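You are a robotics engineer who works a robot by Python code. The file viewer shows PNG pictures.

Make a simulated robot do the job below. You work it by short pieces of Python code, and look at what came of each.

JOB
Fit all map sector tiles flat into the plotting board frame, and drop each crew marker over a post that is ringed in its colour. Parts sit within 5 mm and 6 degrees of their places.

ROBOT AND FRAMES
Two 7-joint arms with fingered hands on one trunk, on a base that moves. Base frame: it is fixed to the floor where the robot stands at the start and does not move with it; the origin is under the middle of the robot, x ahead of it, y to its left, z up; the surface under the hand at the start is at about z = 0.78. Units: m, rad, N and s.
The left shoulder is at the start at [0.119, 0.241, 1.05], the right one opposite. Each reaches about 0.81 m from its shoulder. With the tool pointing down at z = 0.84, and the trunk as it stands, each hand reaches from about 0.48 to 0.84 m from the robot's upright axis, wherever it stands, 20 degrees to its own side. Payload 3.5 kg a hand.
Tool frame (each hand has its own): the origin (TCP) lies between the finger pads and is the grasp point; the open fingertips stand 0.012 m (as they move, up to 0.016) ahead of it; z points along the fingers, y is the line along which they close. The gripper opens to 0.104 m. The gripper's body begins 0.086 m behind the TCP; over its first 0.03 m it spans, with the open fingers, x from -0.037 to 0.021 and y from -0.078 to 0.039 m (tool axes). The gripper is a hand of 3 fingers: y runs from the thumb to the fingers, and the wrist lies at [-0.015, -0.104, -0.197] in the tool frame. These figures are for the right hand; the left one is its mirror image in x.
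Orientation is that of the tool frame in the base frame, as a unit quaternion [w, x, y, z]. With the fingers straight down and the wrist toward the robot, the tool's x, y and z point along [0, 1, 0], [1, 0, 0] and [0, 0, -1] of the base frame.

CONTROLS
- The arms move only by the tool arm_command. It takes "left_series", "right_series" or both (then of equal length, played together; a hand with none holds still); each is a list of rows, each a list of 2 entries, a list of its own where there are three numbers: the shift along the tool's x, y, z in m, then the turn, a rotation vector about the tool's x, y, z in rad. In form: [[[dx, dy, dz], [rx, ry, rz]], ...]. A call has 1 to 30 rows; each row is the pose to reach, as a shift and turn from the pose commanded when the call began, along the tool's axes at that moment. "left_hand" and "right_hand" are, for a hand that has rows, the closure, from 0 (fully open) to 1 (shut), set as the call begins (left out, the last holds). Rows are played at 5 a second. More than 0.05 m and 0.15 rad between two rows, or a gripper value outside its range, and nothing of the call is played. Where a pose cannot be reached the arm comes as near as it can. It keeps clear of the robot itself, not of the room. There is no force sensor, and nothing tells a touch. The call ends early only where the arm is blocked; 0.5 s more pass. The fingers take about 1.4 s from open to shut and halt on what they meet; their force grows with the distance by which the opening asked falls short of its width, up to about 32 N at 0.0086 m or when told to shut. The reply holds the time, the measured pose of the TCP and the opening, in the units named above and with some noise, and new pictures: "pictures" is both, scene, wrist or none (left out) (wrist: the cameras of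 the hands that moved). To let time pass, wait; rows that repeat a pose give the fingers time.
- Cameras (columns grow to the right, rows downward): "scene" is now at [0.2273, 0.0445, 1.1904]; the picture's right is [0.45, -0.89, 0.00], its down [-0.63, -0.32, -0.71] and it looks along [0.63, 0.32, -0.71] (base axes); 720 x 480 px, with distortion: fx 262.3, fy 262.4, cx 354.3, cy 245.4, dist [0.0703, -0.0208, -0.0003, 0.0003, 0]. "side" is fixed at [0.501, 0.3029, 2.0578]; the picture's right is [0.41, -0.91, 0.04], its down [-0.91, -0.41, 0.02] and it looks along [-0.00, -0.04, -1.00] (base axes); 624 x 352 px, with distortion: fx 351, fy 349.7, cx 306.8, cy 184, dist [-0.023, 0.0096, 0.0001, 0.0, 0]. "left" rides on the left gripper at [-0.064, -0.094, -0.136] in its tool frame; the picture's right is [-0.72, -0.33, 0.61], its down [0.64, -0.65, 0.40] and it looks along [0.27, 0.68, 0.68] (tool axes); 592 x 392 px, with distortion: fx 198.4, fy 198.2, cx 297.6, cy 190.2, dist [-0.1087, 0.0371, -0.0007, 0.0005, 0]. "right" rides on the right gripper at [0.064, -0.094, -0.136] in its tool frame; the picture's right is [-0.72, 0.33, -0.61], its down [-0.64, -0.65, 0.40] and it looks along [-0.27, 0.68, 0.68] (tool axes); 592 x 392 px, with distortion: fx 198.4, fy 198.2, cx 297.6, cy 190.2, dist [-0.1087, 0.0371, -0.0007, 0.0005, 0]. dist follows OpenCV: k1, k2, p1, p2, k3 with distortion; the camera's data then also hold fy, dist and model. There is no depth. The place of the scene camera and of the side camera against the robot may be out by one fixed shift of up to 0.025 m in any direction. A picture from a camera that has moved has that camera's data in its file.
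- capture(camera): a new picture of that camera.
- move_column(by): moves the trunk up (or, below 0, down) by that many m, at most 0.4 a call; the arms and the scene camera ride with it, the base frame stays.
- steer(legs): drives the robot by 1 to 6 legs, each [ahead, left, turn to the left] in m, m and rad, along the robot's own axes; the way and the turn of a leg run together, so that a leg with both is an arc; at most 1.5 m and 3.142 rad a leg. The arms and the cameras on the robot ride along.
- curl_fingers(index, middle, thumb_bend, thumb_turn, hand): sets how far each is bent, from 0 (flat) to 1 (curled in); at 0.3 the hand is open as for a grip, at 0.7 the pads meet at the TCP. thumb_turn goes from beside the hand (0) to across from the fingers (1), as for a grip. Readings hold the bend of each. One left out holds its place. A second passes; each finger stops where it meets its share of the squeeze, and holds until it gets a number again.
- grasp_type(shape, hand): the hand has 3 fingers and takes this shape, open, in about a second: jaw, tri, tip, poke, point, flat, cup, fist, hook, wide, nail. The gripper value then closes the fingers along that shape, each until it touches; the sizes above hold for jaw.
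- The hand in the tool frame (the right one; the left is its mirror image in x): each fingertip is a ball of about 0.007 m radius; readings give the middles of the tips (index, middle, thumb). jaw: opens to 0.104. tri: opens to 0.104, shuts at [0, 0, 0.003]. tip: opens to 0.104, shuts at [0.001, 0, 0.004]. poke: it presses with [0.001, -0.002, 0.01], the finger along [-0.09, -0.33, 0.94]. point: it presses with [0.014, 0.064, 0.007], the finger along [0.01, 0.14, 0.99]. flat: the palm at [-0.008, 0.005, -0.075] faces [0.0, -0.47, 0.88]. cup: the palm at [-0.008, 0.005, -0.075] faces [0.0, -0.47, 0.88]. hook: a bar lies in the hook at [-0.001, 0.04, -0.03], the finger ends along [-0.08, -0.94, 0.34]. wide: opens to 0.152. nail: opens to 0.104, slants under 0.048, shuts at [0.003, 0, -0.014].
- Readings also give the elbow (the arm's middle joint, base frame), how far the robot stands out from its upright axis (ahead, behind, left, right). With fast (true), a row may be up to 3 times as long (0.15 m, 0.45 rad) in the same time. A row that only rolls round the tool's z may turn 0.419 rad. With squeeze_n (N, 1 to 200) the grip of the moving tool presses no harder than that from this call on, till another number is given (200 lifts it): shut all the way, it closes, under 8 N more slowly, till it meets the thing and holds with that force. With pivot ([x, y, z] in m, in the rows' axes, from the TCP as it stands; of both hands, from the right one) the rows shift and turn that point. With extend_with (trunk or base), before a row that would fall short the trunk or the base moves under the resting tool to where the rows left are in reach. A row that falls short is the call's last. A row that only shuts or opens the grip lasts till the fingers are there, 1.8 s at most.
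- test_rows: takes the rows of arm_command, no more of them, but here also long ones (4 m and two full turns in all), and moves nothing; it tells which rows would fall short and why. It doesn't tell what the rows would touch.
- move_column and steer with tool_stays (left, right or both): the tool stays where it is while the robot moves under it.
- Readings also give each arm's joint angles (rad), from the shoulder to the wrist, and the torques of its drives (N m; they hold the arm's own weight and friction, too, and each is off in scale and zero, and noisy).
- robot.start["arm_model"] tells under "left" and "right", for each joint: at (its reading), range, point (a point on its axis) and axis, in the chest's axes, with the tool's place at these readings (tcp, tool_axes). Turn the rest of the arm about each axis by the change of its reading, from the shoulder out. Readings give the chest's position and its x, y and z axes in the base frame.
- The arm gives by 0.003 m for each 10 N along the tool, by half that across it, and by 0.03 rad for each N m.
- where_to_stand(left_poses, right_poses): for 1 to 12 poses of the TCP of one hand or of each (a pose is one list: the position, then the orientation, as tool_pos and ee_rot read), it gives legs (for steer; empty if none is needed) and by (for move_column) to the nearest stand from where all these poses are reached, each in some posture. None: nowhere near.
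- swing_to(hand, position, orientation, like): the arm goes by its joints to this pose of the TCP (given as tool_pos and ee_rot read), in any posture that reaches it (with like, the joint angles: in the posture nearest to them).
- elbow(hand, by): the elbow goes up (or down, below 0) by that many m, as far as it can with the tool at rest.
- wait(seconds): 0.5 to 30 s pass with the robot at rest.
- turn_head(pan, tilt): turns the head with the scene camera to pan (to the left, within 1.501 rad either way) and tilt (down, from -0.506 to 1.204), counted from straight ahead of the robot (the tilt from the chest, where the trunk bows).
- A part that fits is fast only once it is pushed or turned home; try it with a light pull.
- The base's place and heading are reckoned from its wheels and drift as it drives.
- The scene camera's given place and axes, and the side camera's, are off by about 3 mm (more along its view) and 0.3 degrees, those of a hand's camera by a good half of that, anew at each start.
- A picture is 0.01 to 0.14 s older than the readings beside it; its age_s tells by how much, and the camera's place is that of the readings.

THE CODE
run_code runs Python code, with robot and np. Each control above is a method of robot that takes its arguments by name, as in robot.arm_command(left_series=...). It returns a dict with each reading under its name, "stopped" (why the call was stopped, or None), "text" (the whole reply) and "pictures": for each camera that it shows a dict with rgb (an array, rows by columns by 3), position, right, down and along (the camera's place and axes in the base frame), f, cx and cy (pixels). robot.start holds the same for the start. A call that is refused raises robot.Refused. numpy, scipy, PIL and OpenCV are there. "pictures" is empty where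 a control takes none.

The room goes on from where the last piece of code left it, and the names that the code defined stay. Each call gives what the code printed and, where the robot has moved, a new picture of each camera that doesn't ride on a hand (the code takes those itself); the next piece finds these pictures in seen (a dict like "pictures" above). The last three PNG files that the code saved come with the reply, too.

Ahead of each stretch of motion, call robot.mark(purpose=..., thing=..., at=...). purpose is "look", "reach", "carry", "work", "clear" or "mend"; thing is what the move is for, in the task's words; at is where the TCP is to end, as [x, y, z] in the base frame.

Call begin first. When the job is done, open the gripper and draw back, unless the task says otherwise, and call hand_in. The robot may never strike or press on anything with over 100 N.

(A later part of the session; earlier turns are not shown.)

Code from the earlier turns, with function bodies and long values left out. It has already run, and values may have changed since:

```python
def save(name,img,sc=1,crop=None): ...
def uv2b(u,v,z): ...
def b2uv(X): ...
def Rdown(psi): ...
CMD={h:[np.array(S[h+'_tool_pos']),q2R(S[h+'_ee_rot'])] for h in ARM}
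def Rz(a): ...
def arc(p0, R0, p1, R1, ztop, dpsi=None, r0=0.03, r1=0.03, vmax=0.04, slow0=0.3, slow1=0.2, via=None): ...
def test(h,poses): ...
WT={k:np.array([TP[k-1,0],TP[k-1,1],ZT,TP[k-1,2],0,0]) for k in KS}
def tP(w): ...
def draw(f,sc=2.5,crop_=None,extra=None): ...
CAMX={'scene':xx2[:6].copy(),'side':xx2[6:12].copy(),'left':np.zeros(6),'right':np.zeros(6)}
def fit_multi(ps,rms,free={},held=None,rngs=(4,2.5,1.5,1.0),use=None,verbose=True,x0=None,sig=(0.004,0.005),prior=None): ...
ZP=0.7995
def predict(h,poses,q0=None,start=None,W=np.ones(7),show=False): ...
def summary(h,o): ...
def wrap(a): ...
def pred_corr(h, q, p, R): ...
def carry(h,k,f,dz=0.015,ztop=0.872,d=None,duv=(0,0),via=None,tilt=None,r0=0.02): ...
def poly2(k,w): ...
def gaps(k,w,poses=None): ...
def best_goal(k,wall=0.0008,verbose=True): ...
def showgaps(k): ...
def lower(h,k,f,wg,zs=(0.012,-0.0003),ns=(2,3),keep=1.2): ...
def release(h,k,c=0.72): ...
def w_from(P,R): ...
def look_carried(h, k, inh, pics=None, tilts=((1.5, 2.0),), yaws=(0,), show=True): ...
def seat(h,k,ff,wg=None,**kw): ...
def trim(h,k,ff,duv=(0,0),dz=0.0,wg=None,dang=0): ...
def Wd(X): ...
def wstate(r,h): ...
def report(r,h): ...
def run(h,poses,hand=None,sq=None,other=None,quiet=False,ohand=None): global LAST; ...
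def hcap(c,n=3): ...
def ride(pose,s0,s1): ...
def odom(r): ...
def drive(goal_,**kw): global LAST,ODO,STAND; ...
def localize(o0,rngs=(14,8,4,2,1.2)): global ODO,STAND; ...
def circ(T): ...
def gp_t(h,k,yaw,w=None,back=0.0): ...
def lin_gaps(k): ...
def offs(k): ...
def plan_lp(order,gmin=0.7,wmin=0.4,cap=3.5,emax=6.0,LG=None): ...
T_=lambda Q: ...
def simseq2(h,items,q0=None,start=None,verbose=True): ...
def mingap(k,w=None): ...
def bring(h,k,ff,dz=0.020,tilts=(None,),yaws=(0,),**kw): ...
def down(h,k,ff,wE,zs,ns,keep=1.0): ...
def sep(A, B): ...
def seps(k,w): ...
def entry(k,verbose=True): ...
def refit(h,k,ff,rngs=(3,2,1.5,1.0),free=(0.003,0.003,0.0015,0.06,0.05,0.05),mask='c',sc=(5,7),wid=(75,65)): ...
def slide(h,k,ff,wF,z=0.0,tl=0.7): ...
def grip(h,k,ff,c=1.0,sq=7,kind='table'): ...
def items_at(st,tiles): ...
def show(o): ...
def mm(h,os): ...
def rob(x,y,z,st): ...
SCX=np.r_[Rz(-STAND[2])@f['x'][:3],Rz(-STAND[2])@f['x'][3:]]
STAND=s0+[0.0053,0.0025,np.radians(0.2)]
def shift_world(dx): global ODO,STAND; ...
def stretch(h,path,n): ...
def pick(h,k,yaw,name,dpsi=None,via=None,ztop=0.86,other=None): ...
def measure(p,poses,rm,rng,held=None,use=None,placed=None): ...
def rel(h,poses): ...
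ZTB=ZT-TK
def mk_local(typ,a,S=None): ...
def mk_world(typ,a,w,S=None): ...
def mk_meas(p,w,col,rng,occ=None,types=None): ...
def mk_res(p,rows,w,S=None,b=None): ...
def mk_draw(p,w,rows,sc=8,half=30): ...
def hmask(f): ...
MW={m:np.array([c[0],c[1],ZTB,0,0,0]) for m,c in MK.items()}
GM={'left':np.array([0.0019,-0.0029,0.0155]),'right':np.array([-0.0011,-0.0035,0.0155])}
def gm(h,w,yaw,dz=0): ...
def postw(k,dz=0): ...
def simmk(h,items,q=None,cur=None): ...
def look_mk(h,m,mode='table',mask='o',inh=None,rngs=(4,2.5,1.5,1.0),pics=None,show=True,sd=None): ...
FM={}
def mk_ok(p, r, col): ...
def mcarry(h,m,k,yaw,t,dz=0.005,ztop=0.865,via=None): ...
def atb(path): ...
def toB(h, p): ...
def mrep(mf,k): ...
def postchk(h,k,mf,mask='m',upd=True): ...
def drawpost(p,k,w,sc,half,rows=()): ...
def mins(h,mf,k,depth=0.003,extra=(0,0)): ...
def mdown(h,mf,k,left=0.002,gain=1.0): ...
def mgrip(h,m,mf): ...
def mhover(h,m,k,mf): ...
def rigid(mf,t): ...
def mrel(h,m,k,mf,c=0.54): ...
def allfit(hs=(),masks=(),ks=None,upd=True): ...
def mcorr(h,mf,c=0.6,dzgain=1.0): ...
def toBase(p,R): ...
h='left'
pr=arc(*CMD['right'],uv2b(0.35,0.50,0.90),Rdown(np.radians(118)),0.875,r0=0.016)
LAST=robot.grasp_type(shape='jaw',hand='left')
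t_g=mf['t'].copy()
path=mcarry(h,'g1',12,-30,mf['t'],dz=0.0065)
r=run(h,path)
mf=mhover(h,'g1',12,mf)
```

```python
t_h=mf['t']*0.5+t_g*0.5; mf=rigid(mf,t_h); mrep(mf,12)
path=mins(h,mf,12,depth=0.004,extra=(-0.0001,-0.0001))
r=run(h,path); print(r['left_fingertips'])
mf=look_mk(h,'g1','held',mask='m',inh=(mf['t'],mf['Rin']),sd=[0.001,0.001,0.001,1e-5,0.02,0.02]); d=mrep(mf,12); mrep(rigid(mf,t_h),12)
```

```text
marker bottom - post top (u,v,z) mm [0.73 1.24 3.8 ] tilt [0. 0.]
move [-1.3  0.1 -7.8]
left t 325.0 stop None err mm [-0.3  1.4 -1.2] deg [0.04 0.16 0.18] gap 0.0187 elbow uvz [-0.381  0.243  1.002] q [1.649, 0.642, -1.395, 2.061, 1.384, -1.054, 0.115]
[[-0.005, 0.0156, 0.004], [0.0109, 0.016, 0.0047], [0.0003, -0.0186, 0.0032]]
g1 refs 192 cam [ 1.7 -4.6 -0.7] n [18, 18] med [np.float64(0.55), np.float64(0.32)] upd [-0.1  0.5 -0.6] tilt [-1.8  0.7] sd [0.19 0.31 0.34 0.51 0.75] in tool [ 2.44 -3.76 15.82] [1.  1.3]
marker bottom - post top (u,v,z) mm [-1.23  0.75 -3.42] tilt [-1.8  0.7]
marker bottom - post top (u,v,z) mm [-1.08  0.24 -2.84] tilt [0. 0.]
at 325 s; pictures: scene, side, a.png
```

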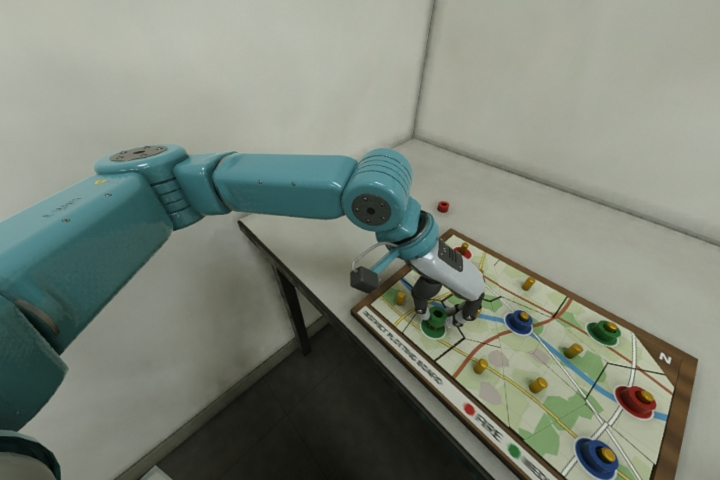

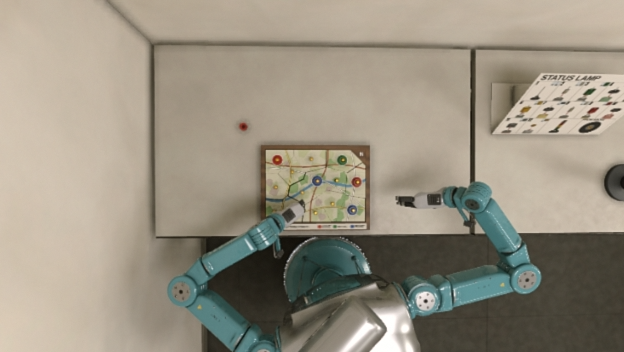

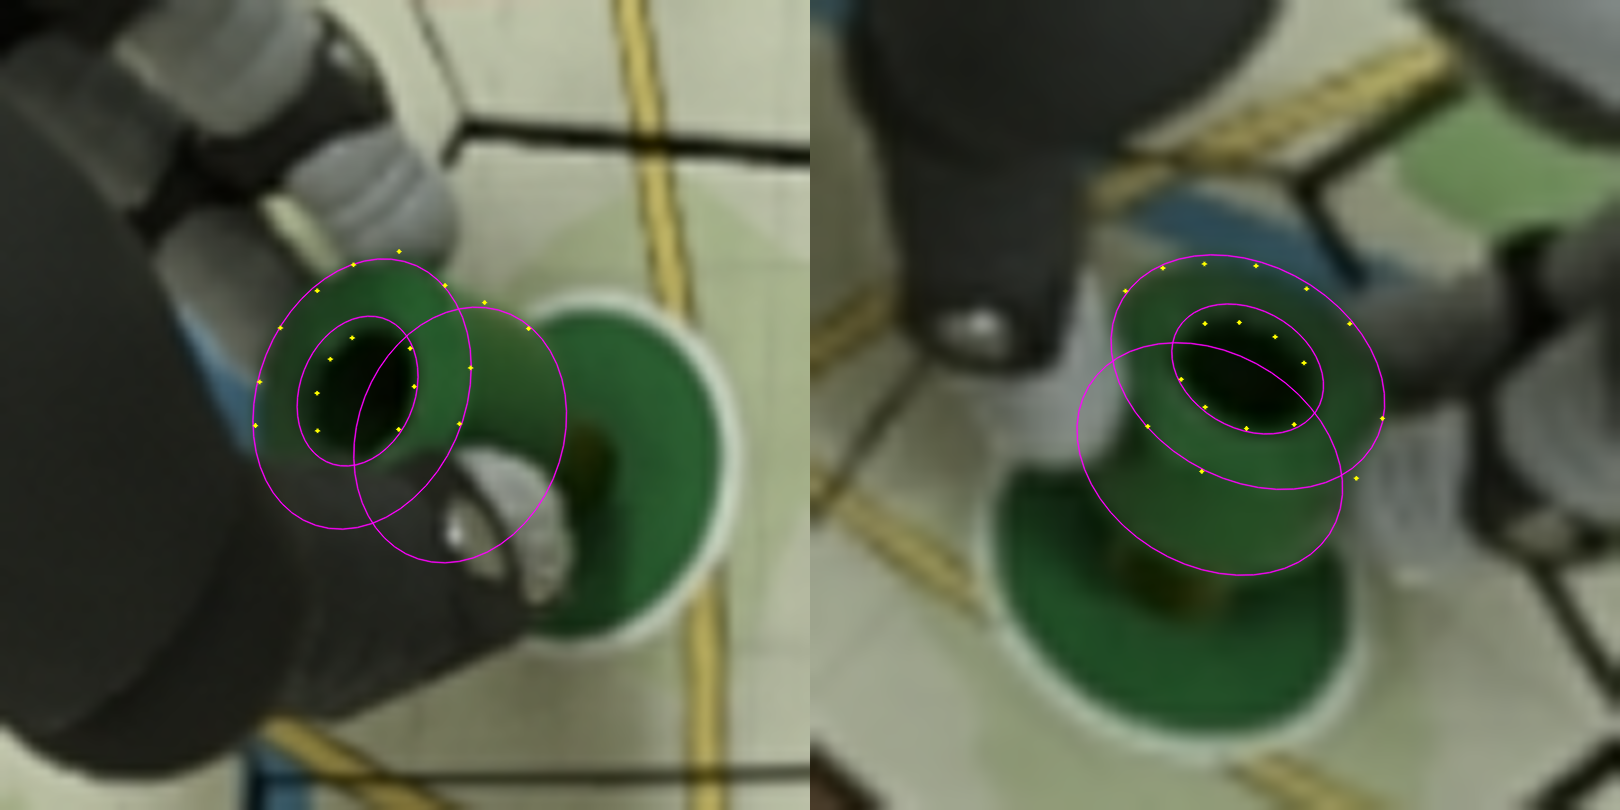

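```python
mf=rigid(mf,t_h*0.6+mf['t']*0.4)
path=mdown(h,mf,12,left=0.0025,gain=0.8)
r=run(h,path); print(r['left_fingertips'])
mf=look_mk(h,'g1','held',mask='m',inh=(mf['t'],mf['Rin']),sd=[0.001,0.001,0.001,1e-5,0.015,0.015]); d=mrep(mf,12); print('above tile',(mf['w'][2]-ZP)*1000)
```

```text
move [  0.1  -1.  -20.2]
left t 326.6 stop None err mm [ 0.4  1.5 -1.2] deg [0.04 0.16 0.18] gap 0.0179 elbow uvz [-0.383  0.242  0.993] q [1.607, 0.639, -1.415, 2.054, 1.335, -1.028, 0.108]
[[-0.005, 0.0156, 0.004], [0.0113, 0.0145, 0.0033], [-0.0006, -0.0198, 0.0027]]
g1 refs 186 cam [ 2.7 -4.3  0.6] n [9, 15] med [np.float64(0.8), np.float64(0.49)] upd [-0.4 -1.1  0.9] tilt [0.5 0.3] sd [0.24 0.42 0.5  0.67 0.77] in tool [ 1.52 -4.83 14.54] [-0.6 -0.3]
marker bottom - post top (u,v,z) mm [ -0.56  -0.35 -22.71] tilt [0.5 0.3]
above tile 3.0929023606339756
at 327 s; pictures: scene, side, a.png
```

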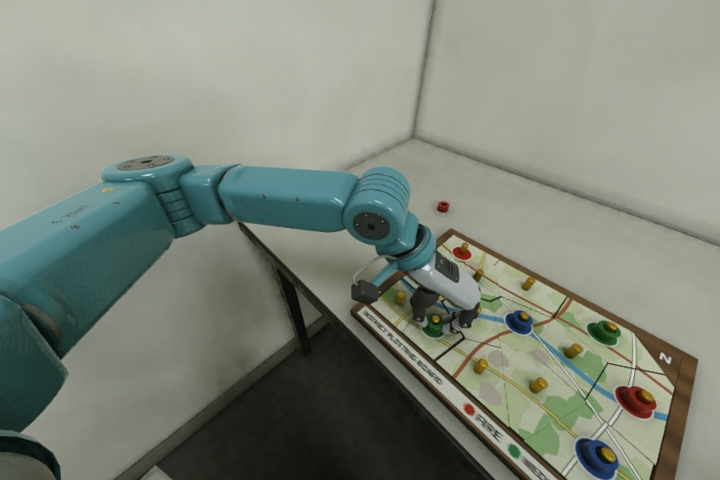

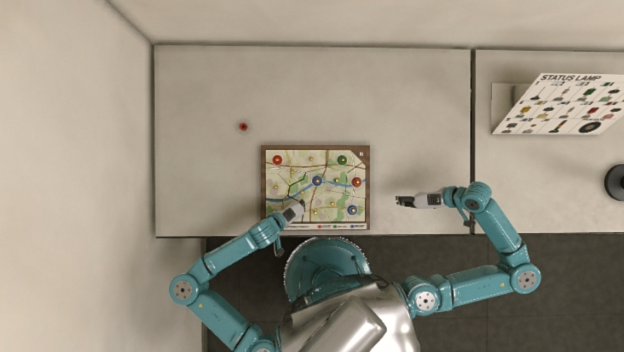

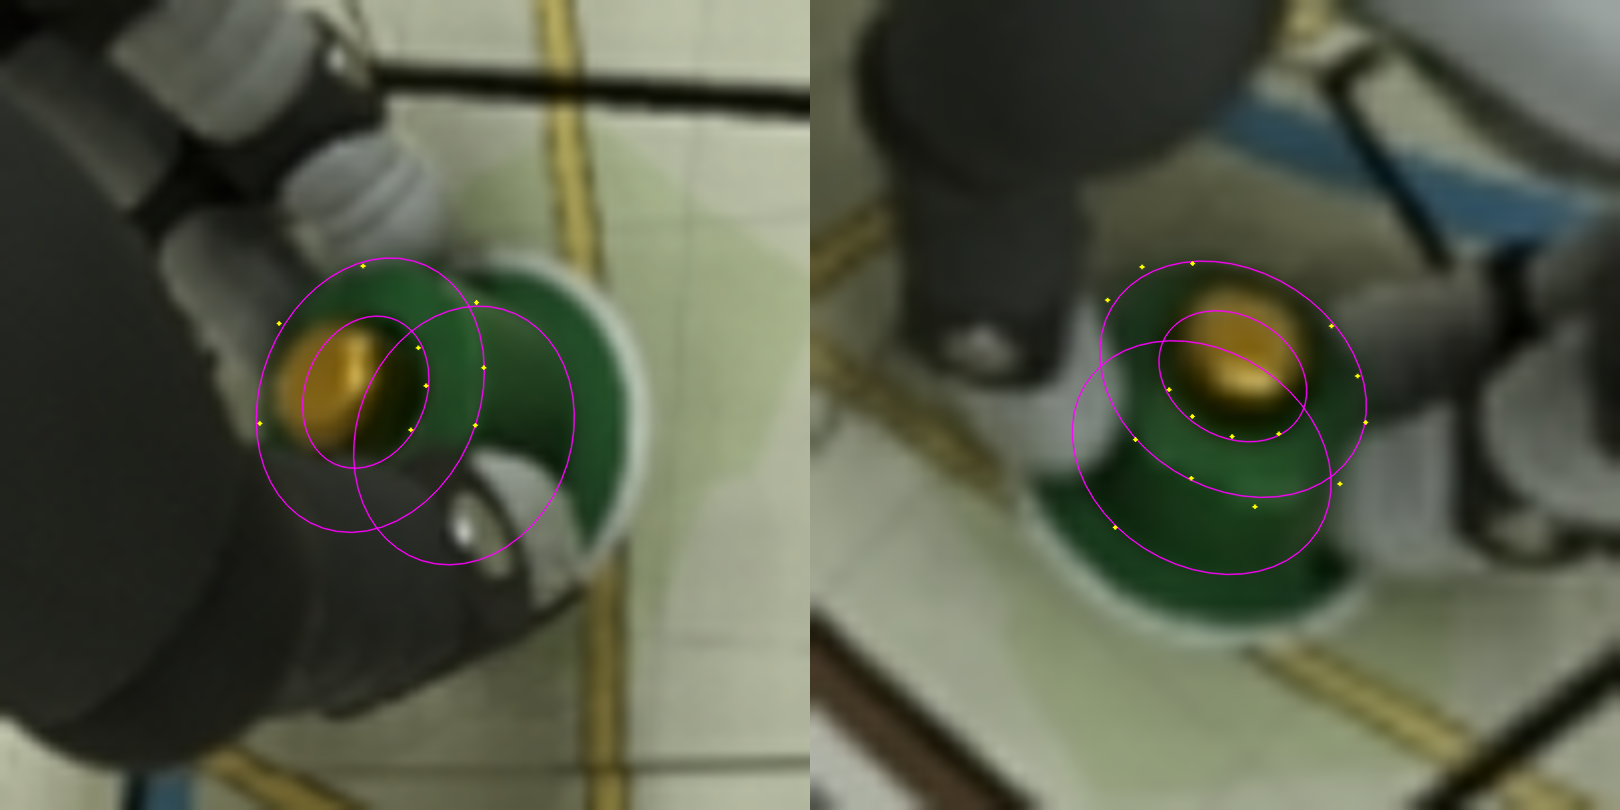

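```python
m2=mrel(h,'g1',12,mf,c=0.56)
keep=STAND.copy(); D_=0.07
dv=np.array([np.cos(STAND[2]),np.sin(STAND[2]),0])*D_
for y0,y1 in((20,-20),(10,-20),(15,-10)):
    STAND=keep.copy(); pg,Rg=gm(h,MW['r1'],y0); ph=pg-dv; ph[2]=0.865
    pa=arc(*CMD[h],ph,Rg,0.865,r0=0.016); o=predict(h,pa); print(y0,y1,len(pa),summary(h,o),test(h,pa))
    STAND=keep+np.r_[dv[:2],0]; simmk(h,[('r1',8,y0,y1)],q=o[-1][0],cur=(ph+dv,Rg))
STAND=keep.copy()
print(b2uv(np.r_[STAND[:2],0]+dv))
```

```text
left t 328.4 stop None err mm [-0.8 -1.  -1.1] deg [0.04 0.16 0.18] gap 0.044 elbow uvz [-0.383  0.242  0.993] q [1.604, 0.639, -1.417, 2.058, 1.33, -1.026, 0.112]
g1 refs 183 cam [ 2.5 -3.2  0.4] n [17, 18] med [np.float64(0.8), np.float64(0.83)] upd [-0.3  0.3  0. ] tilt [ 0.1 -0.1] sd [0.18 0.33 0.47 0.43 0.5 ] in tool [ 2.82 -4.32 16.66] [-0.  -0.4]
marker bottom - post top (u,v,z) mm [ -0.25   0.32 -25.78] tilt [ 0.1 -0.1]
20 -20 11 margin 0.45 (j4 row 0/11) q4min 0.97 |q6|min 1.05 q2max 0.64 elbow z 1.000..1.037 u -0.38..-0.30 wrist u -0.24 qend [ 1.79  0.28 -1.38  0.97  1.25 -1.05  0.28] every row is in reach
Traceback (most recent call last):
  File "code211", line 7, in <module>
    STAND=keep+np.r_[dv[:2],0]; simmk(h,[('r1',8,y0,y1)],q=o[-1][0],cur=(ph+dv,Rg))
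                                ~~~~~^^^^^^^^^^^^^^^^^^^^^^^^^^^^^^^^^^^^^^^^^^^^^^
  File "code165", line 8, in simmk
    a=gm(h,MW[m],y0); o=predict(h,arc(*cur,*a,0.865),q,cur); q=o[-1][0]; cur=a; print(' reach',m,y0,summary(h,o))
                                  ~~~^^^^^^^^^^^^^^^
  File "code20", line 26, in arc
    n=max(1,int(np.ceil(T[-1]))); out=[]
            ~~~^^^^^^^^^^^^^^^^
ValueError: cannot convert float NaN to integer
at 328 s; pictures: scene, side, a.png
```

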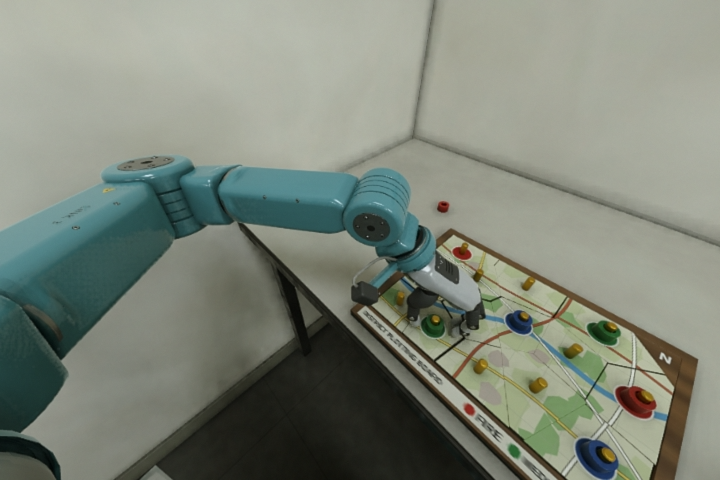

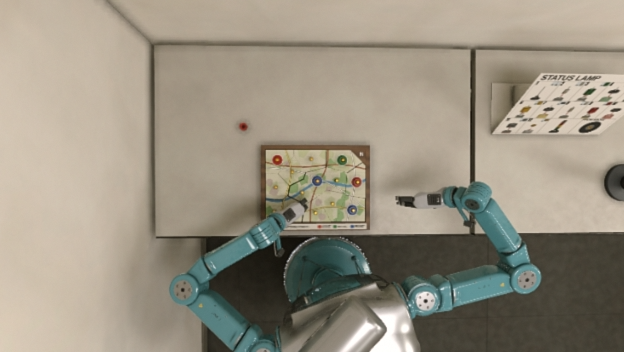

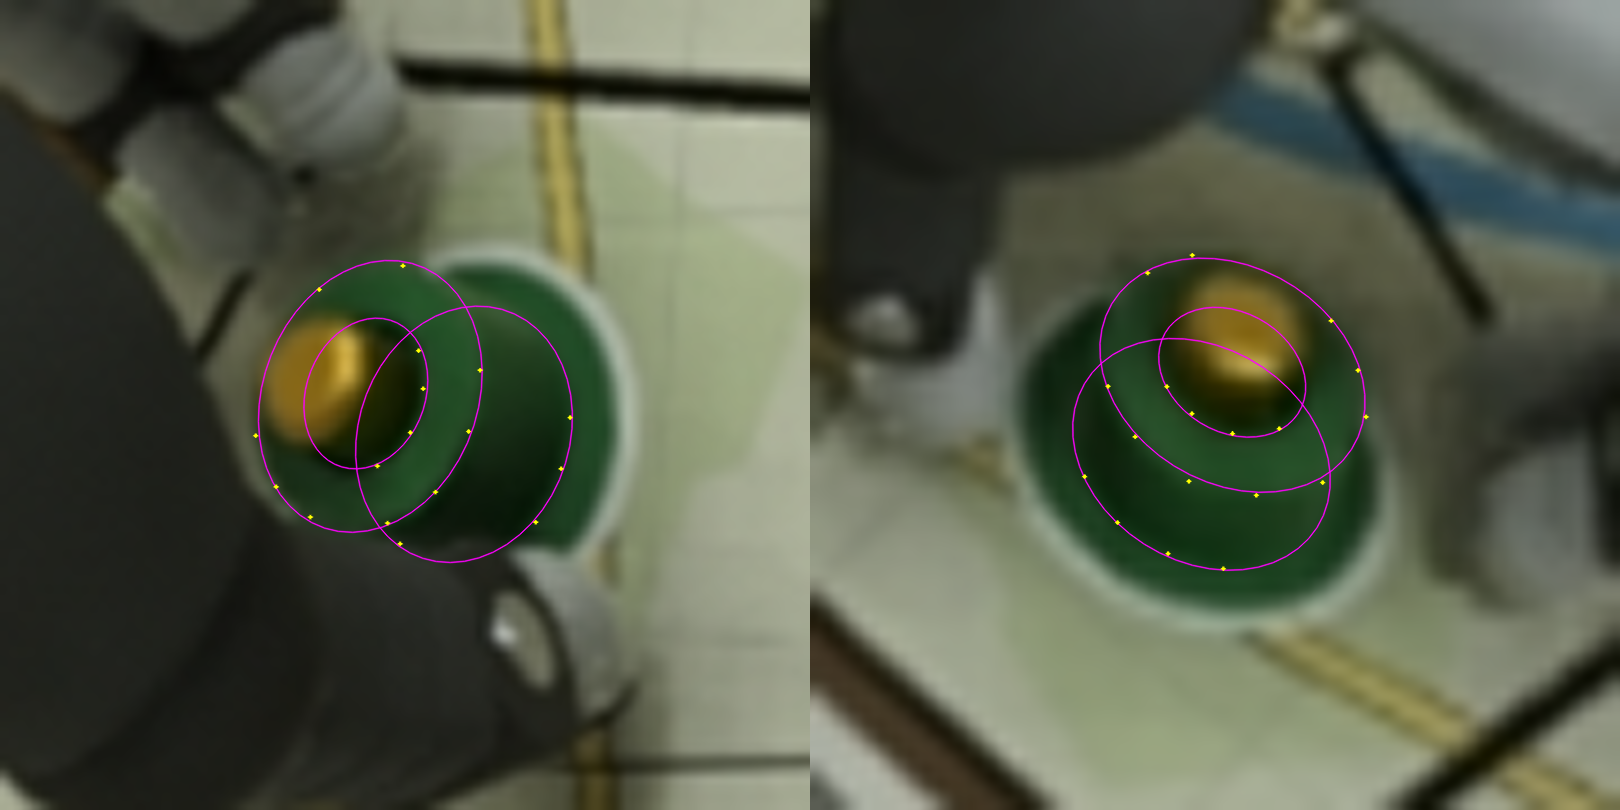

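```python
STAND=keep.copy()
try:
  for y0,y1 in((20,-20),(10,-20),(15,-10),(10,0)):
    STAND=keep.copy(); pg,Rg=gm(h,MW['r1'],y0); ph=pg-dv; ph[2]=0.865
    pa=arc(*CMD[h],ph,Rg,0.865,r0=0.016); o=predict(h,pa); print(y0,y1,len(pa),summary(h,o),test(h,pa))
    STAND=keep+np.r_[dv[:2],0]; simmk(h,[('r1',8,y0,y1)],q=o[-1][0],cur=(ph+dv+[0.001,0,0],Rg))
finally: STAND=keep.copy()
print(b2uv(np.r_[STAND[:2],0]+dv), SCX, CAMX['scene'])
```

```text
20 -20 11 margin 0.45 (j4 row 0/11) q4min 0.97 |q6|min 1.05 q2max 0.64 elbow z 1.000..1.037 u -0.38..-0.30 wrist u -0.24 qend [ 1.79  0.28 -1.38  0.97  1.25 -1.05  0.28] every row is in reach
 reach r1 20 margin 0.67 (j2 row 3/4) q4min 0.94 |q6|min 0.93 q2max 0.28 elbow z 1.003..1.003 u -0.32..-0.32 wrist u -0.26 qend [ 1.68  0.27 -1.41  0.94  1.2  -0.93  0.29]
 carry 8 -20 margin 0.67 (j2 row 0/10) q4min 0.95 |q6|min 0.96 q2max 0.45 elbow z 0.995..0.995 u -0.37..-0.32 wrist u -0.26 qend [ 1.63  0.45 -1.38  1.57  1.4  -1.02 -0.05]
10 -20 11 margin 0.45 (j4 row 0/11) q4min 0.89 |q6|min 1.04 q2max 0.64 elbow z 1.000..1.036 u -0.38..-0.30 wrist u -0.26 qend [ 1.78  0.26 -1.35  0.89  1.39 -1.04  0.  ] every row is in reach
 reach r1 10 margin 0.65 (j2 row 3/4) q4min 0.86 |q6|min 0.92 q2max 0.26 elbow z 1.002..1.002 u -0.32..-0.32 wrist u -0.28 qend [ 1.67  0.25 -1.37  0.86  1.35 -0.92 -0.02]
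 carry 8 -20 margin 0.66 (j2 row 0/9) q4min 0.87 |q6|min 0.95 q2max 0.45 elbow z 0.996..0.996 u -0.37..-0.32 wrist u -0.28 qend [ 1.64  0.45 -1.38  1.57  1.41 -1.02 -0.04]
15 -10 11 margin 0.45 (j4 row 0/11) q4min 0.93 |q6|min 1.04 q2max 0.64 elbow z 1.000..1.036 u -0.38..-0.30 wrist u -0.25 qend [ 1.78  0.27 -1.36  0.93  1.32 -1.04  0.15] every row is in reach
 reach r1 15 margin 0.66 (j2 row 3/4) q4min 0.90 |q6|min 0.92 q2max 0.27 elbow z 1.002..1.002 u -0.32..-0.32 wrist u -0.27 qend [ 1.67  0.26 -1.4   0.9   1.27 -0.92  0.14]
 carry 8 -10 margin 0.67 (j2 row 0/9) q4min 0.92 |q6|min 0.95 q2max 0.47 elbow z 1.000..1.000 u -0.37..-0.32 wrist u -0.27 qend [ 1.66  0.47 -1.42  1.64  1.26 -1.01  0.24]
10 0 11 margin 0.45 (j4 row 0/11) q4min 0.89 |q6|min 1.04 q2max 0.64 elbow z 1.000..1.036 u -0.38..-0.30 wrist u -0.26 qend [ 1.78  0.26 -1.35  0.89  1.39 -1.04  0.  ] every row is in reach
 reach r1 10 margin 0.65 (j2 row 3/4) q4min 0.86 |q6|min 0.92 q2max 0.26 elbow z 1.002..1.002 u -0.32..-0.32 wrist u -0.28 qend [ 1.67  0.25 -1.37  0.86  1.35 -0.92 -0.02]
 carry 8 0 margin 0.66 (j2 row 0/9) q4min 0.87 |q6|min 0.95 q2max 0.46 elbow z 1.005..1.005 u -0.37..-0.32 wrist u -0.28 qend [ 1.68  0.46 -1.46  1.7   1.12 -1.05  0.52]
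[0.0973 0.0953] [-0.0053 -0.0051  0.0018  0.0058 -0.003  -0.0003] [-0.004  -0.01    0.0025  0.0086  0.0037  0.0029]
at 328 s; pictures: scene, side
```

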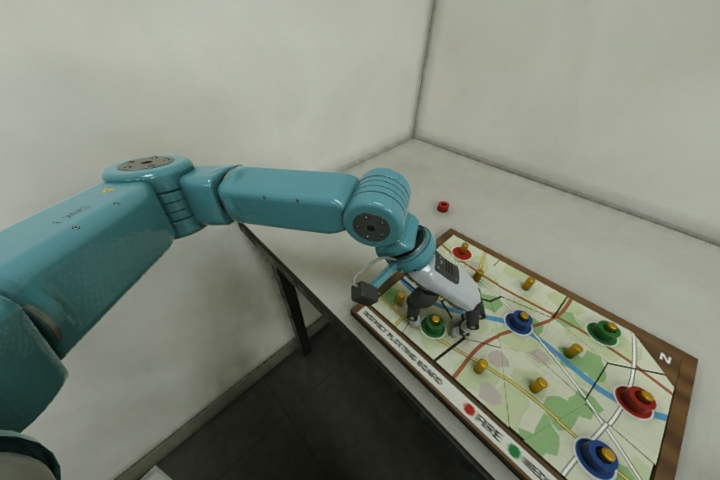

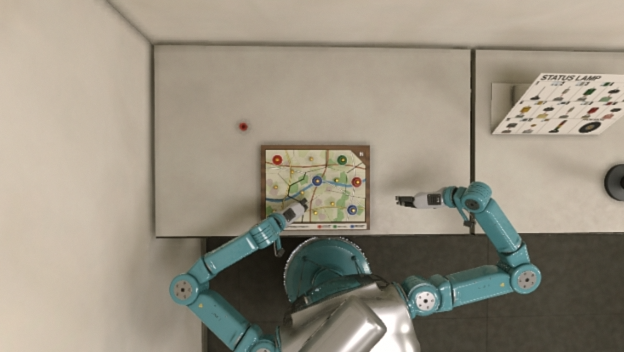

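```python
pg,Rg=gm(h,MW['r1'],10); ph=pg-dv; ph[2]=0.865
pa=arc(*CMD[h],ph,Rg,0.865,r0=0.016)
robot.mark(purpose='reach',thing='red crew marker',at=toB(h,pg))
r=run(h,pa,hand=0.50)
g=allfit()
f=fit_multi([hcap('scene')],[None],rngs=(3,1.5,1.0))[0]; x=f['x']; SCX_old=SCX.copy(); SCX=np.r_[Rz(-STAND[2])@x[:3],Rz(-STAND[2])@x[3:]]
r,o0=drive(STAND+np.r_[dv[:2],0])
localize(o0)
```

```text
left t 331.1 stop None err mm [ 0.4  0.1 -2.1] deg [-0.34  0.14  0.19] gap 0.0503 elbow uvz [-0.297  0.32   1.033] q [1.77, 0.258, -1.325, 0.88, 1.372, -1.049, -0.002]
scene n 261 held 0 med 0.31 cam mm [-5.1 -8.8  1.5] deg [0.42 0.07 0.04]
1 moved [ 0.  -0.7] 0.3 sd [0.19 0.21] off [1.6 0.2] -0.1 n [10]
2 moved [-0.  -0.8] -0.2 sd [0.18 0.16] off [ 2.1 -0.4] -0.2 n [18]
3 moved [0.3 0.2] 0.1 sd [0.12 0.24] off [-0.7  1.9] 0.3 n [16]
4 moved [-0.8 -0.2] -0.5 sd [0.13 0.11] off [-0.7 -1.3] -0.1 n [12]
5 moved [-0.1 -0.7] -0.1 sd [1.97 0.43] off [0.5 1.6] -0.0 n [7]
6 moved [-0.3 -0.1] -0.1 sd [0.14 0.18] off [-0.7  1.2] 0.2 n [13]
7 moved [ 0.7 -0.3] -0.0 sd [0.24 0.17] off [2.5 0. ] 0.1 n [7]
8 moved [-0.1  0.3] -0.2 sd [0.15 0.23] off [-1.5  1.5] -0.1 n [18]
9 moved [ 0.3 -0.1] 0.0 sd [0.11 0.16] off [1.1 0.5] -0.1 n [23]
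10 moved [-0.4 -0.4] 0.5 sd [0.14 0.09] off [ 1.4 -0.9] -0.4 n [25]
11 moved [0.8 1. ] 0.4 sd [0.2 0.2] off [0.1 3.3] -0.3 n [7]
12 moved [-0.5  0.1] -0.0 sd [0.15 0.1 ] off [-1.  -0.7] 0.2 n [14]
13 moved [-0.1 -0.3] 0.0 sd [0.08 0.15] off [ 1.6 -1.7] 0.0 n [24]
14 moved [-0.  -0.2] 0.0 sd [0.19 0.13] off [-1.2 -1.4] 0.0 n [8]
scene n 271 held 0 med 0.97 cam mm [-4.3 -9.6  2. ] deg [0.45 0.15 0.14]
None [0.1293, -0.0511, 0.813] [0.1991, 0.022, 1.056] [0.804, 0.24, 0.363, 0.6] []
scene n 276 held 0 med 1.15 cam mm [-4.4 -9.5  2.4] deg [0.4  0.21 0.07]
drift mm [-0.2  0.1  0.5] deg [-0.05  0.05 -0.07]
left t 332.6 stop None err mm [ 1.5 -6.8 -3.4] deg [-0.26  0.22 -0.18] gap 0.0503 elbow uvz [-0.32   0.386  1.034] q [1.77, 0.258, -1.326, 0.883, 1.368, -1.049, 0.0]
right t 332.6 stop None err mm [-4.9 -6.6  0.4] deg [ 0.3  -0.28 -0.49] gap 0.0981 elbow uvz [0.576 0.354 1.055] q [1.868, 1.819, -1.415, 2.138, 2.185, -1.333, -0.979]
scene n 276 held 0 med 1.14 cam mm [-4.2 -9.6  2.4] deg [0.4  0.2  0.14]
stand [0.0945 0.0992] 44.96741308770294
at 333 s; pictures: scene, side, a.png
```

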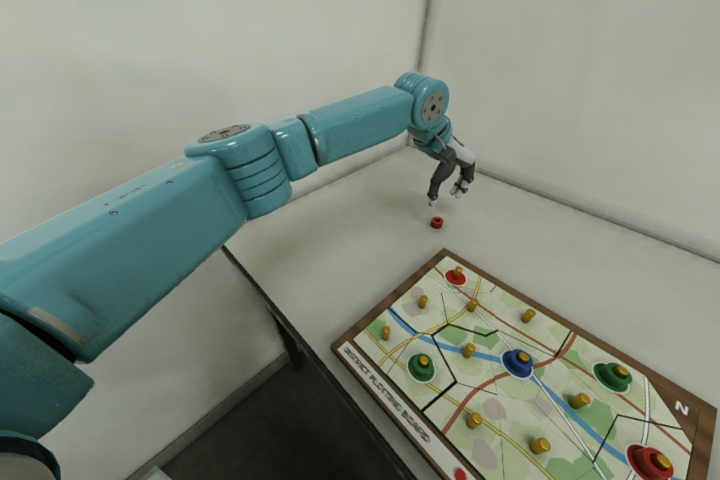

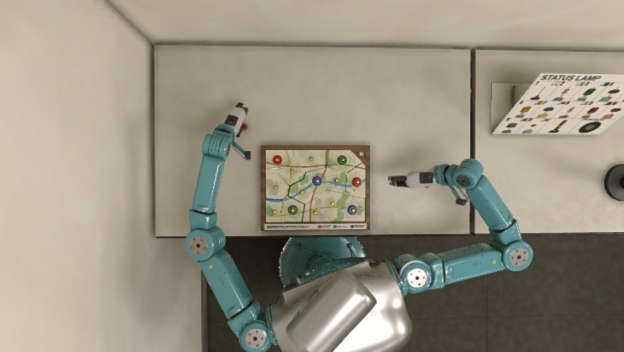

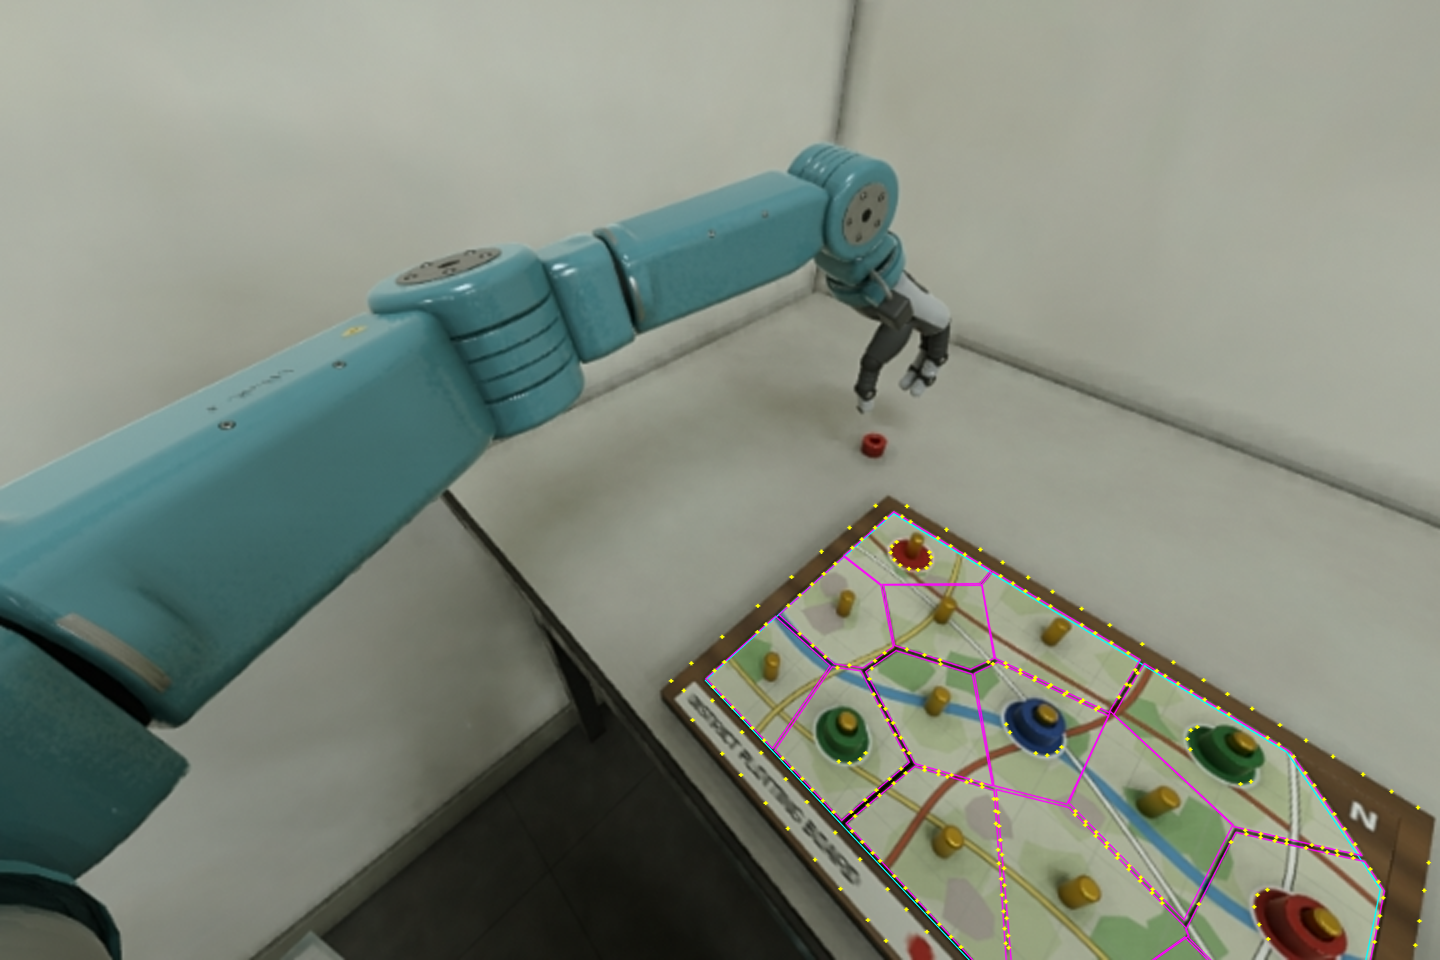

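```python
for k in (4,12,1,13): WT[k][[0,1,3]]=g[0]['poses'][k][[0,1,3]]
for h_,dp_ in(('left',[0.0011,-0.0069,-0.001]),('right',[-0.0008,-0.0069,0.0])): CMD[h_]=[CMD[h_][0]+dp_,Rz(np.radians(-0.3))@CMD[h_][1]]
STAND=STAND+[-0.0005,-0.0035,np.radians(-0.3)]
q=np.array(LAST['left_joint angles']); CAMX[h]=pred_corr(h,q,*CMD[h])[0]
mf=look_mk(h,'r1','table',mask='mo',rngs=(6,4,2.5,1.5,1.0)); print('off',((mf['t']-GM[h])*1000).round(1),'z vs table',(mf['w'][2]-ZTB)*1000)
save('b.png',draw(mf['g'][0],2))
```

```text
r1 refs 14 cam [0.2 0.1 0.5] n [29, 12] med [np.float64(0.55), np.float64(0.68)] upd [-1.1 -0.5  0. ] tilt [0.1 0. ] sd [0.11 0.17 0.29 0.18 0.17] in tool [ 1.3  -3.75 80.96] [-0.3 -0.2]
off [ 0.1 -0.5 66. ] z vs table 0.034786808980724615
at 333 s; pictures: a.png, b.png
```

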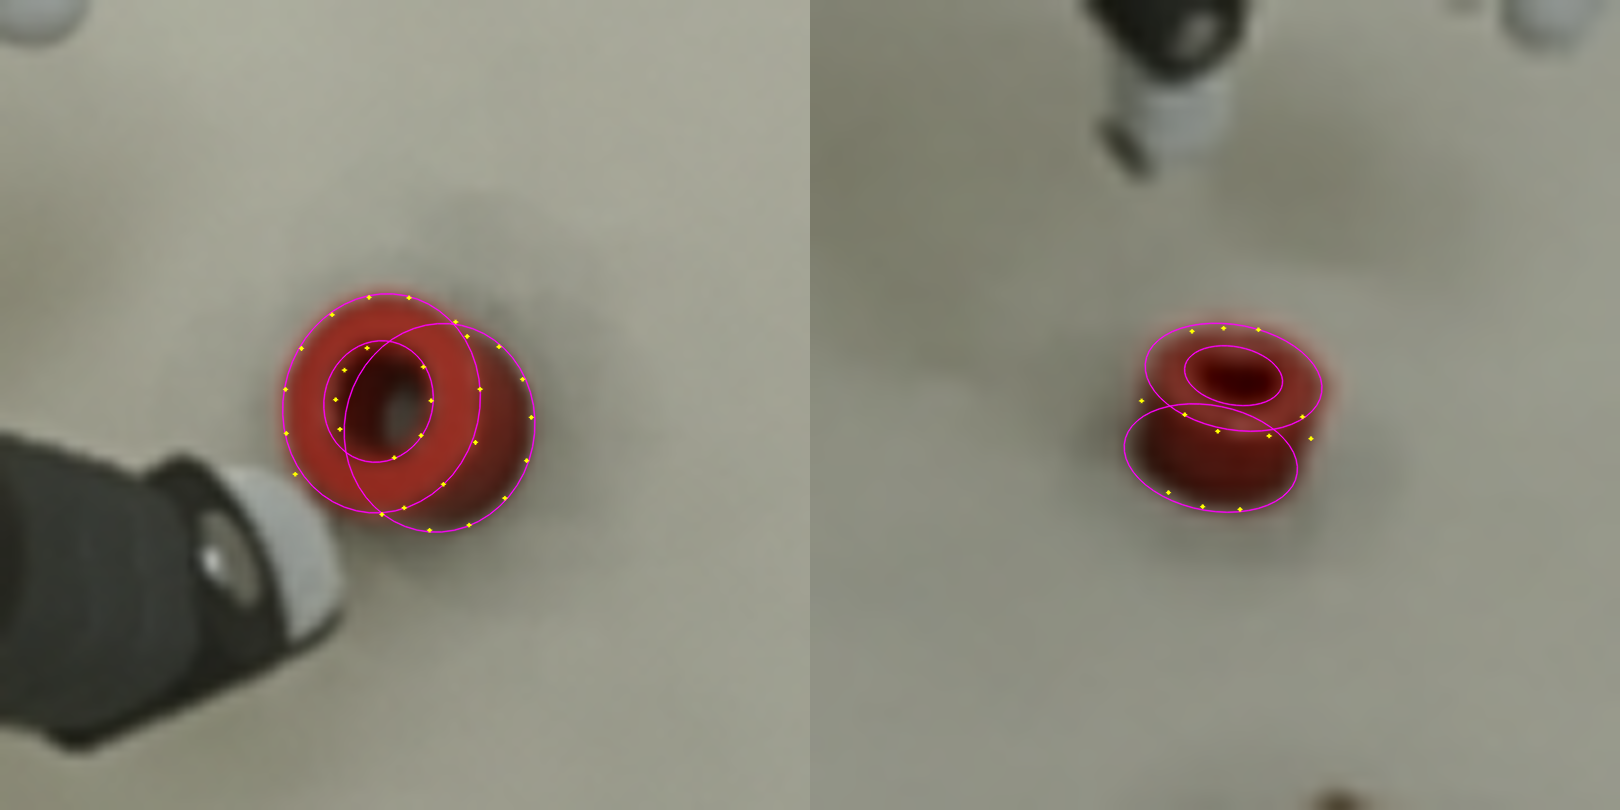

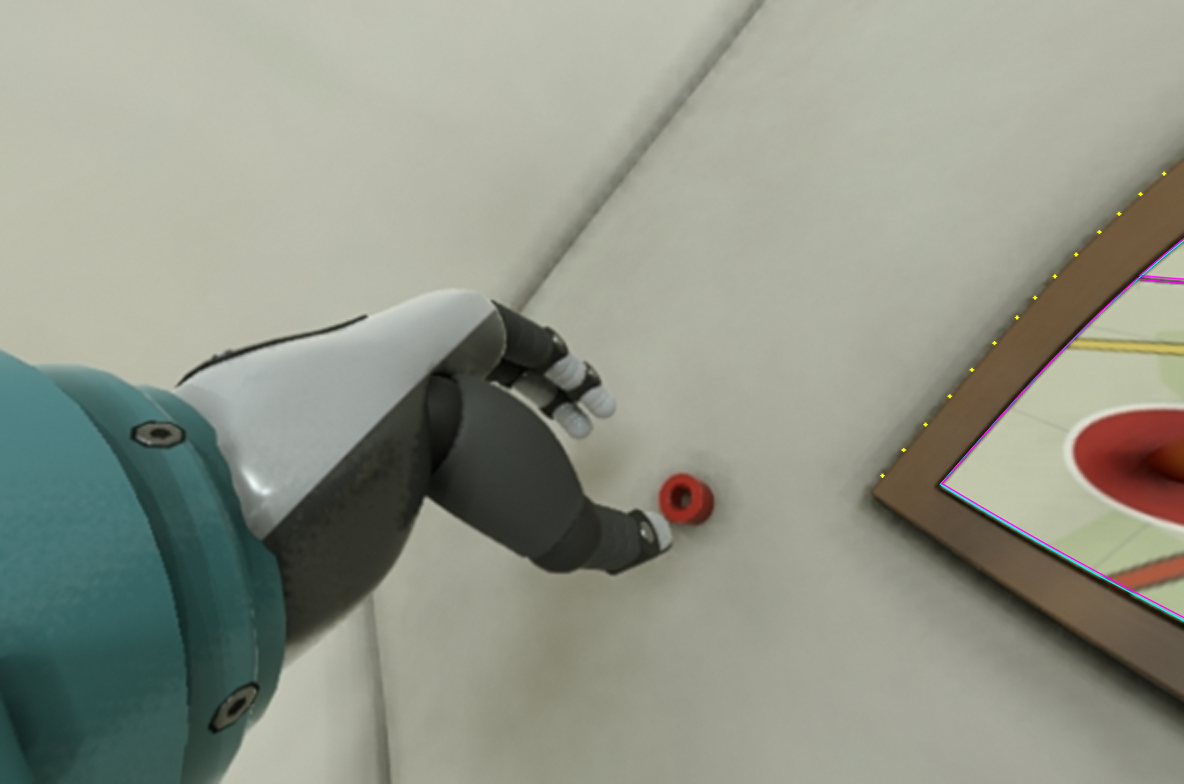

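```python
p,R=CMD[h]; d=mf['Rw']@(mf['t']-GM[h]); d[2]+=0.0008; print(d*1000)
path=[(p+d*s,R) for s in (0.15,0.42,0.68,0.86,0.96,1.0)]
r=run(h,path,hand=0.56); print(r['left_fingertips'])
mf=look_mk(h,'r1','table',mask='mo'); print('off',((mf['t']-GM[h])*1000).round(1),'z vs table',(mf['w'][2]-ZTB)*1000)
```

```text
[ -0.7178  -0.3196 -65.1576]
left t 334.2 stop None err mm [ 1.8  1.1 -2.6] deg [-0.26  0.22  0.12] gap 0.0452 elbow uvz [-0.319  0.381  0.999] q [1.655, 0.25, -1.332, 0.86, 1.318, -0.944, -0.019]
[[-0.0057, 0.0302, 0.0044], [0.0107, 0.0302, 0.0037], [-0.0001, -0.0299, 0.0032]]
r1 refs 15 cam [0.5 0.2 0.6] n [29, 11] med [np.float64(0.45), np.float64(1.79)] upd [-1.2  0.7 -0.3] tilt [0.1 0.1] sd [0.12 0.26 0.34 0.16 0.17] in tool [ 1.22 -3.63 16.28] [-0.3 -0.2]
off [ 0.  -0.4  1.3] z vs table -0.26102169037267586
at 334 s; pictures: scene, side, a.png
```

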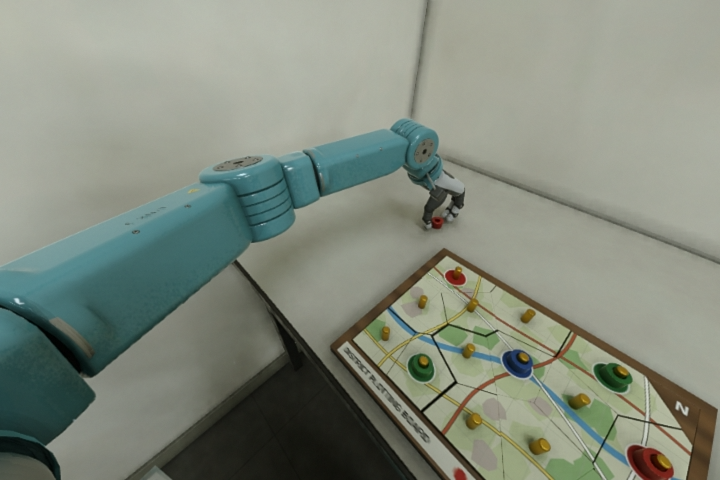

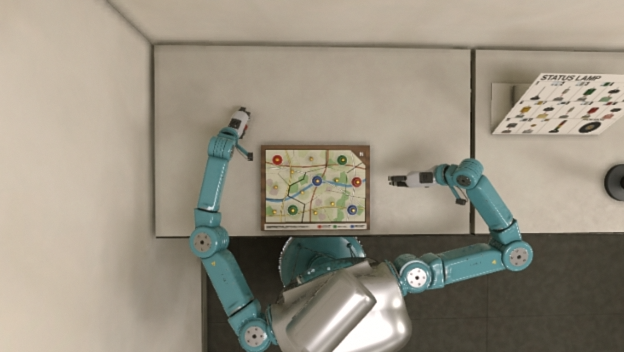

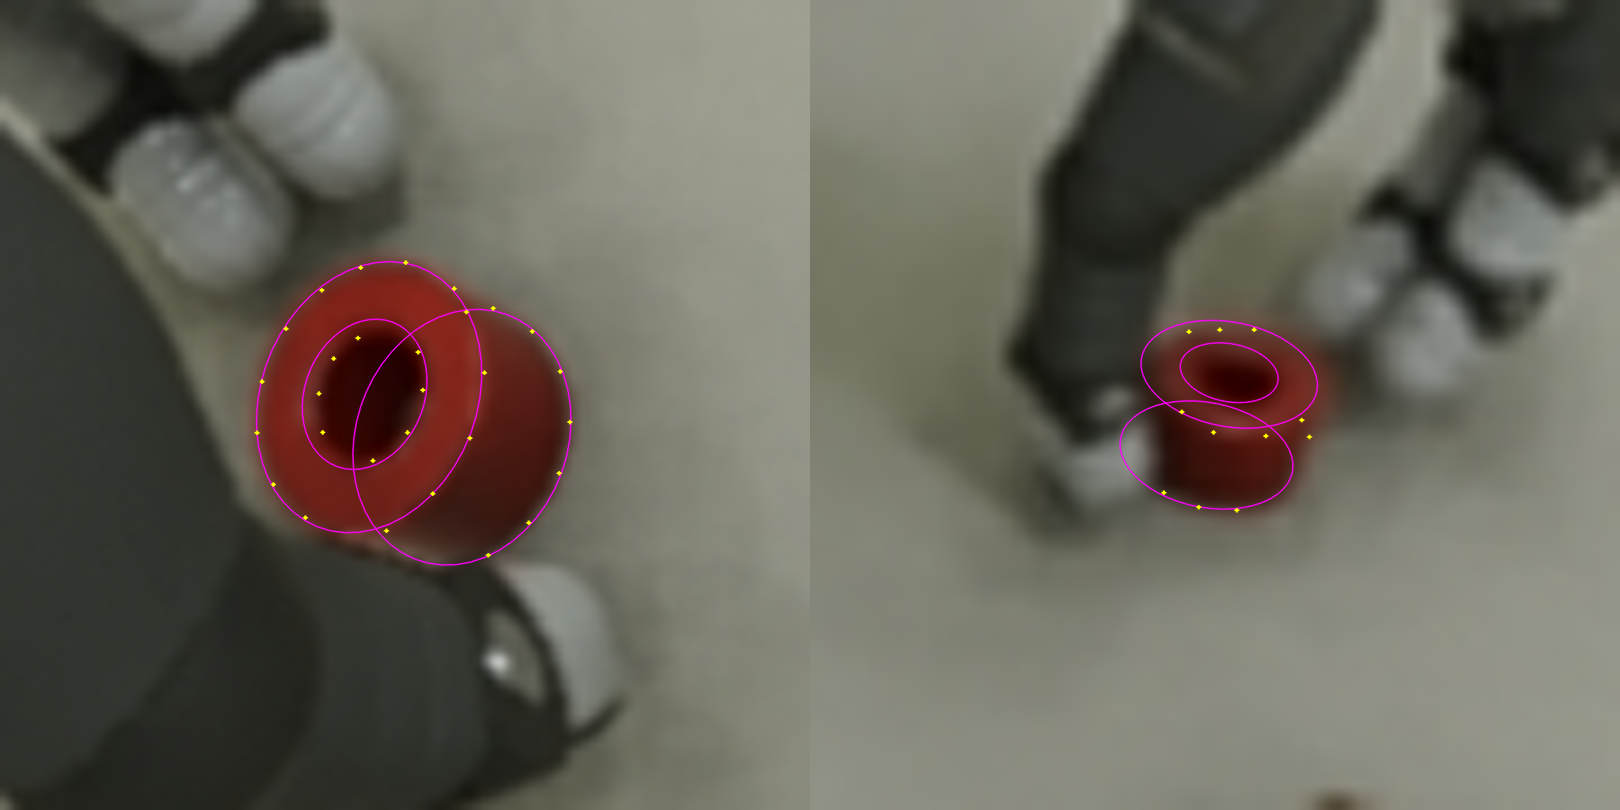

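```python
p,R=CMD[h]; r=run(h,[(p-[0,0,0.001],R)]*5,hand=1.0,sq=8); print(r['left_fingertips'])
t=mf['t'].copy(); t[2]-=0.001; t[1]=-0.0042
mf=look_mk(h,'r1','held',mask='m',inh=(t,mf['Rin']),sd=[0.002,0.002,0.0006,1e-5,0.02,0.02]); t_g=mf['t'].copy()
path=mcarry(h,'r1',8,-15,mf['t'],dz=0.007)
R=path[-1][1]; print({k:(R.T@(tP(postw(k))-tP(postw(8)))*1000)[:2].round(0).tolist() for k in (11,6,3)})
for p,R in path: print((b2uv(p)*1000).round(0),round(p[2],4),end=' | ')
print(test(h,path))
```

```text
left t 335.7 stop None err mm [ 0.4 -0.3 -0.9] deg [-0.26  0.22  0.2 ] gap 0.0204 elbow uvz [-0.318  0.388  0.996] q [1.653, 0.253, -1.333, 0.867, 1.314, -0.942, -0.014]
[[-0.0066, 0.0161, 0.0043], [0.0111, 0.0184, 0.0034], [0.0003, -0.0178, 0.0029]]
r1 refs 16 cam [0.6 0.2 0.6] n [20, 6] med [np.float64(0.41), np.float64(1.45)] upd [-0.8  2.3  0.5] tilt [-0.   0.6] sd [0.18 0.51 0.57 0.59 0.69] in tool [ 2.55 -2.14 14.78] [-0.7 -0.1]
reach 8 9 corr [ 0.8 -1.7  0.3] margin 0.67 (j2 row 0/9) q4min 0.90 |q6|min 0.97 q2max 0.47 elbow z 1.005..1.005 u -0.37..-0.32 wrist u -0.28 qend [ 1.67  0.47 -1.34  1.63  1.35 -1.09  0.1 ]
{11: [-69.0, 1.0], 6: [-58.0, -78.0], 3: [-92.0, 80.0]}
[-240.  757.] 0.8141 | [-240.  757.] 0.8396 | [-226.  743.] 0.8611 | [-199.  715.] 0.8647 | [-172.  688.] 0.865 | [-149.  666.] 0.8639 | [-132.  649.] 0.8609 | [-121.  638.] 0.8551 | [-119.  635.] 0.8468 | every row is in reach
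at 336 s; pictures: scene, side, a.png
```

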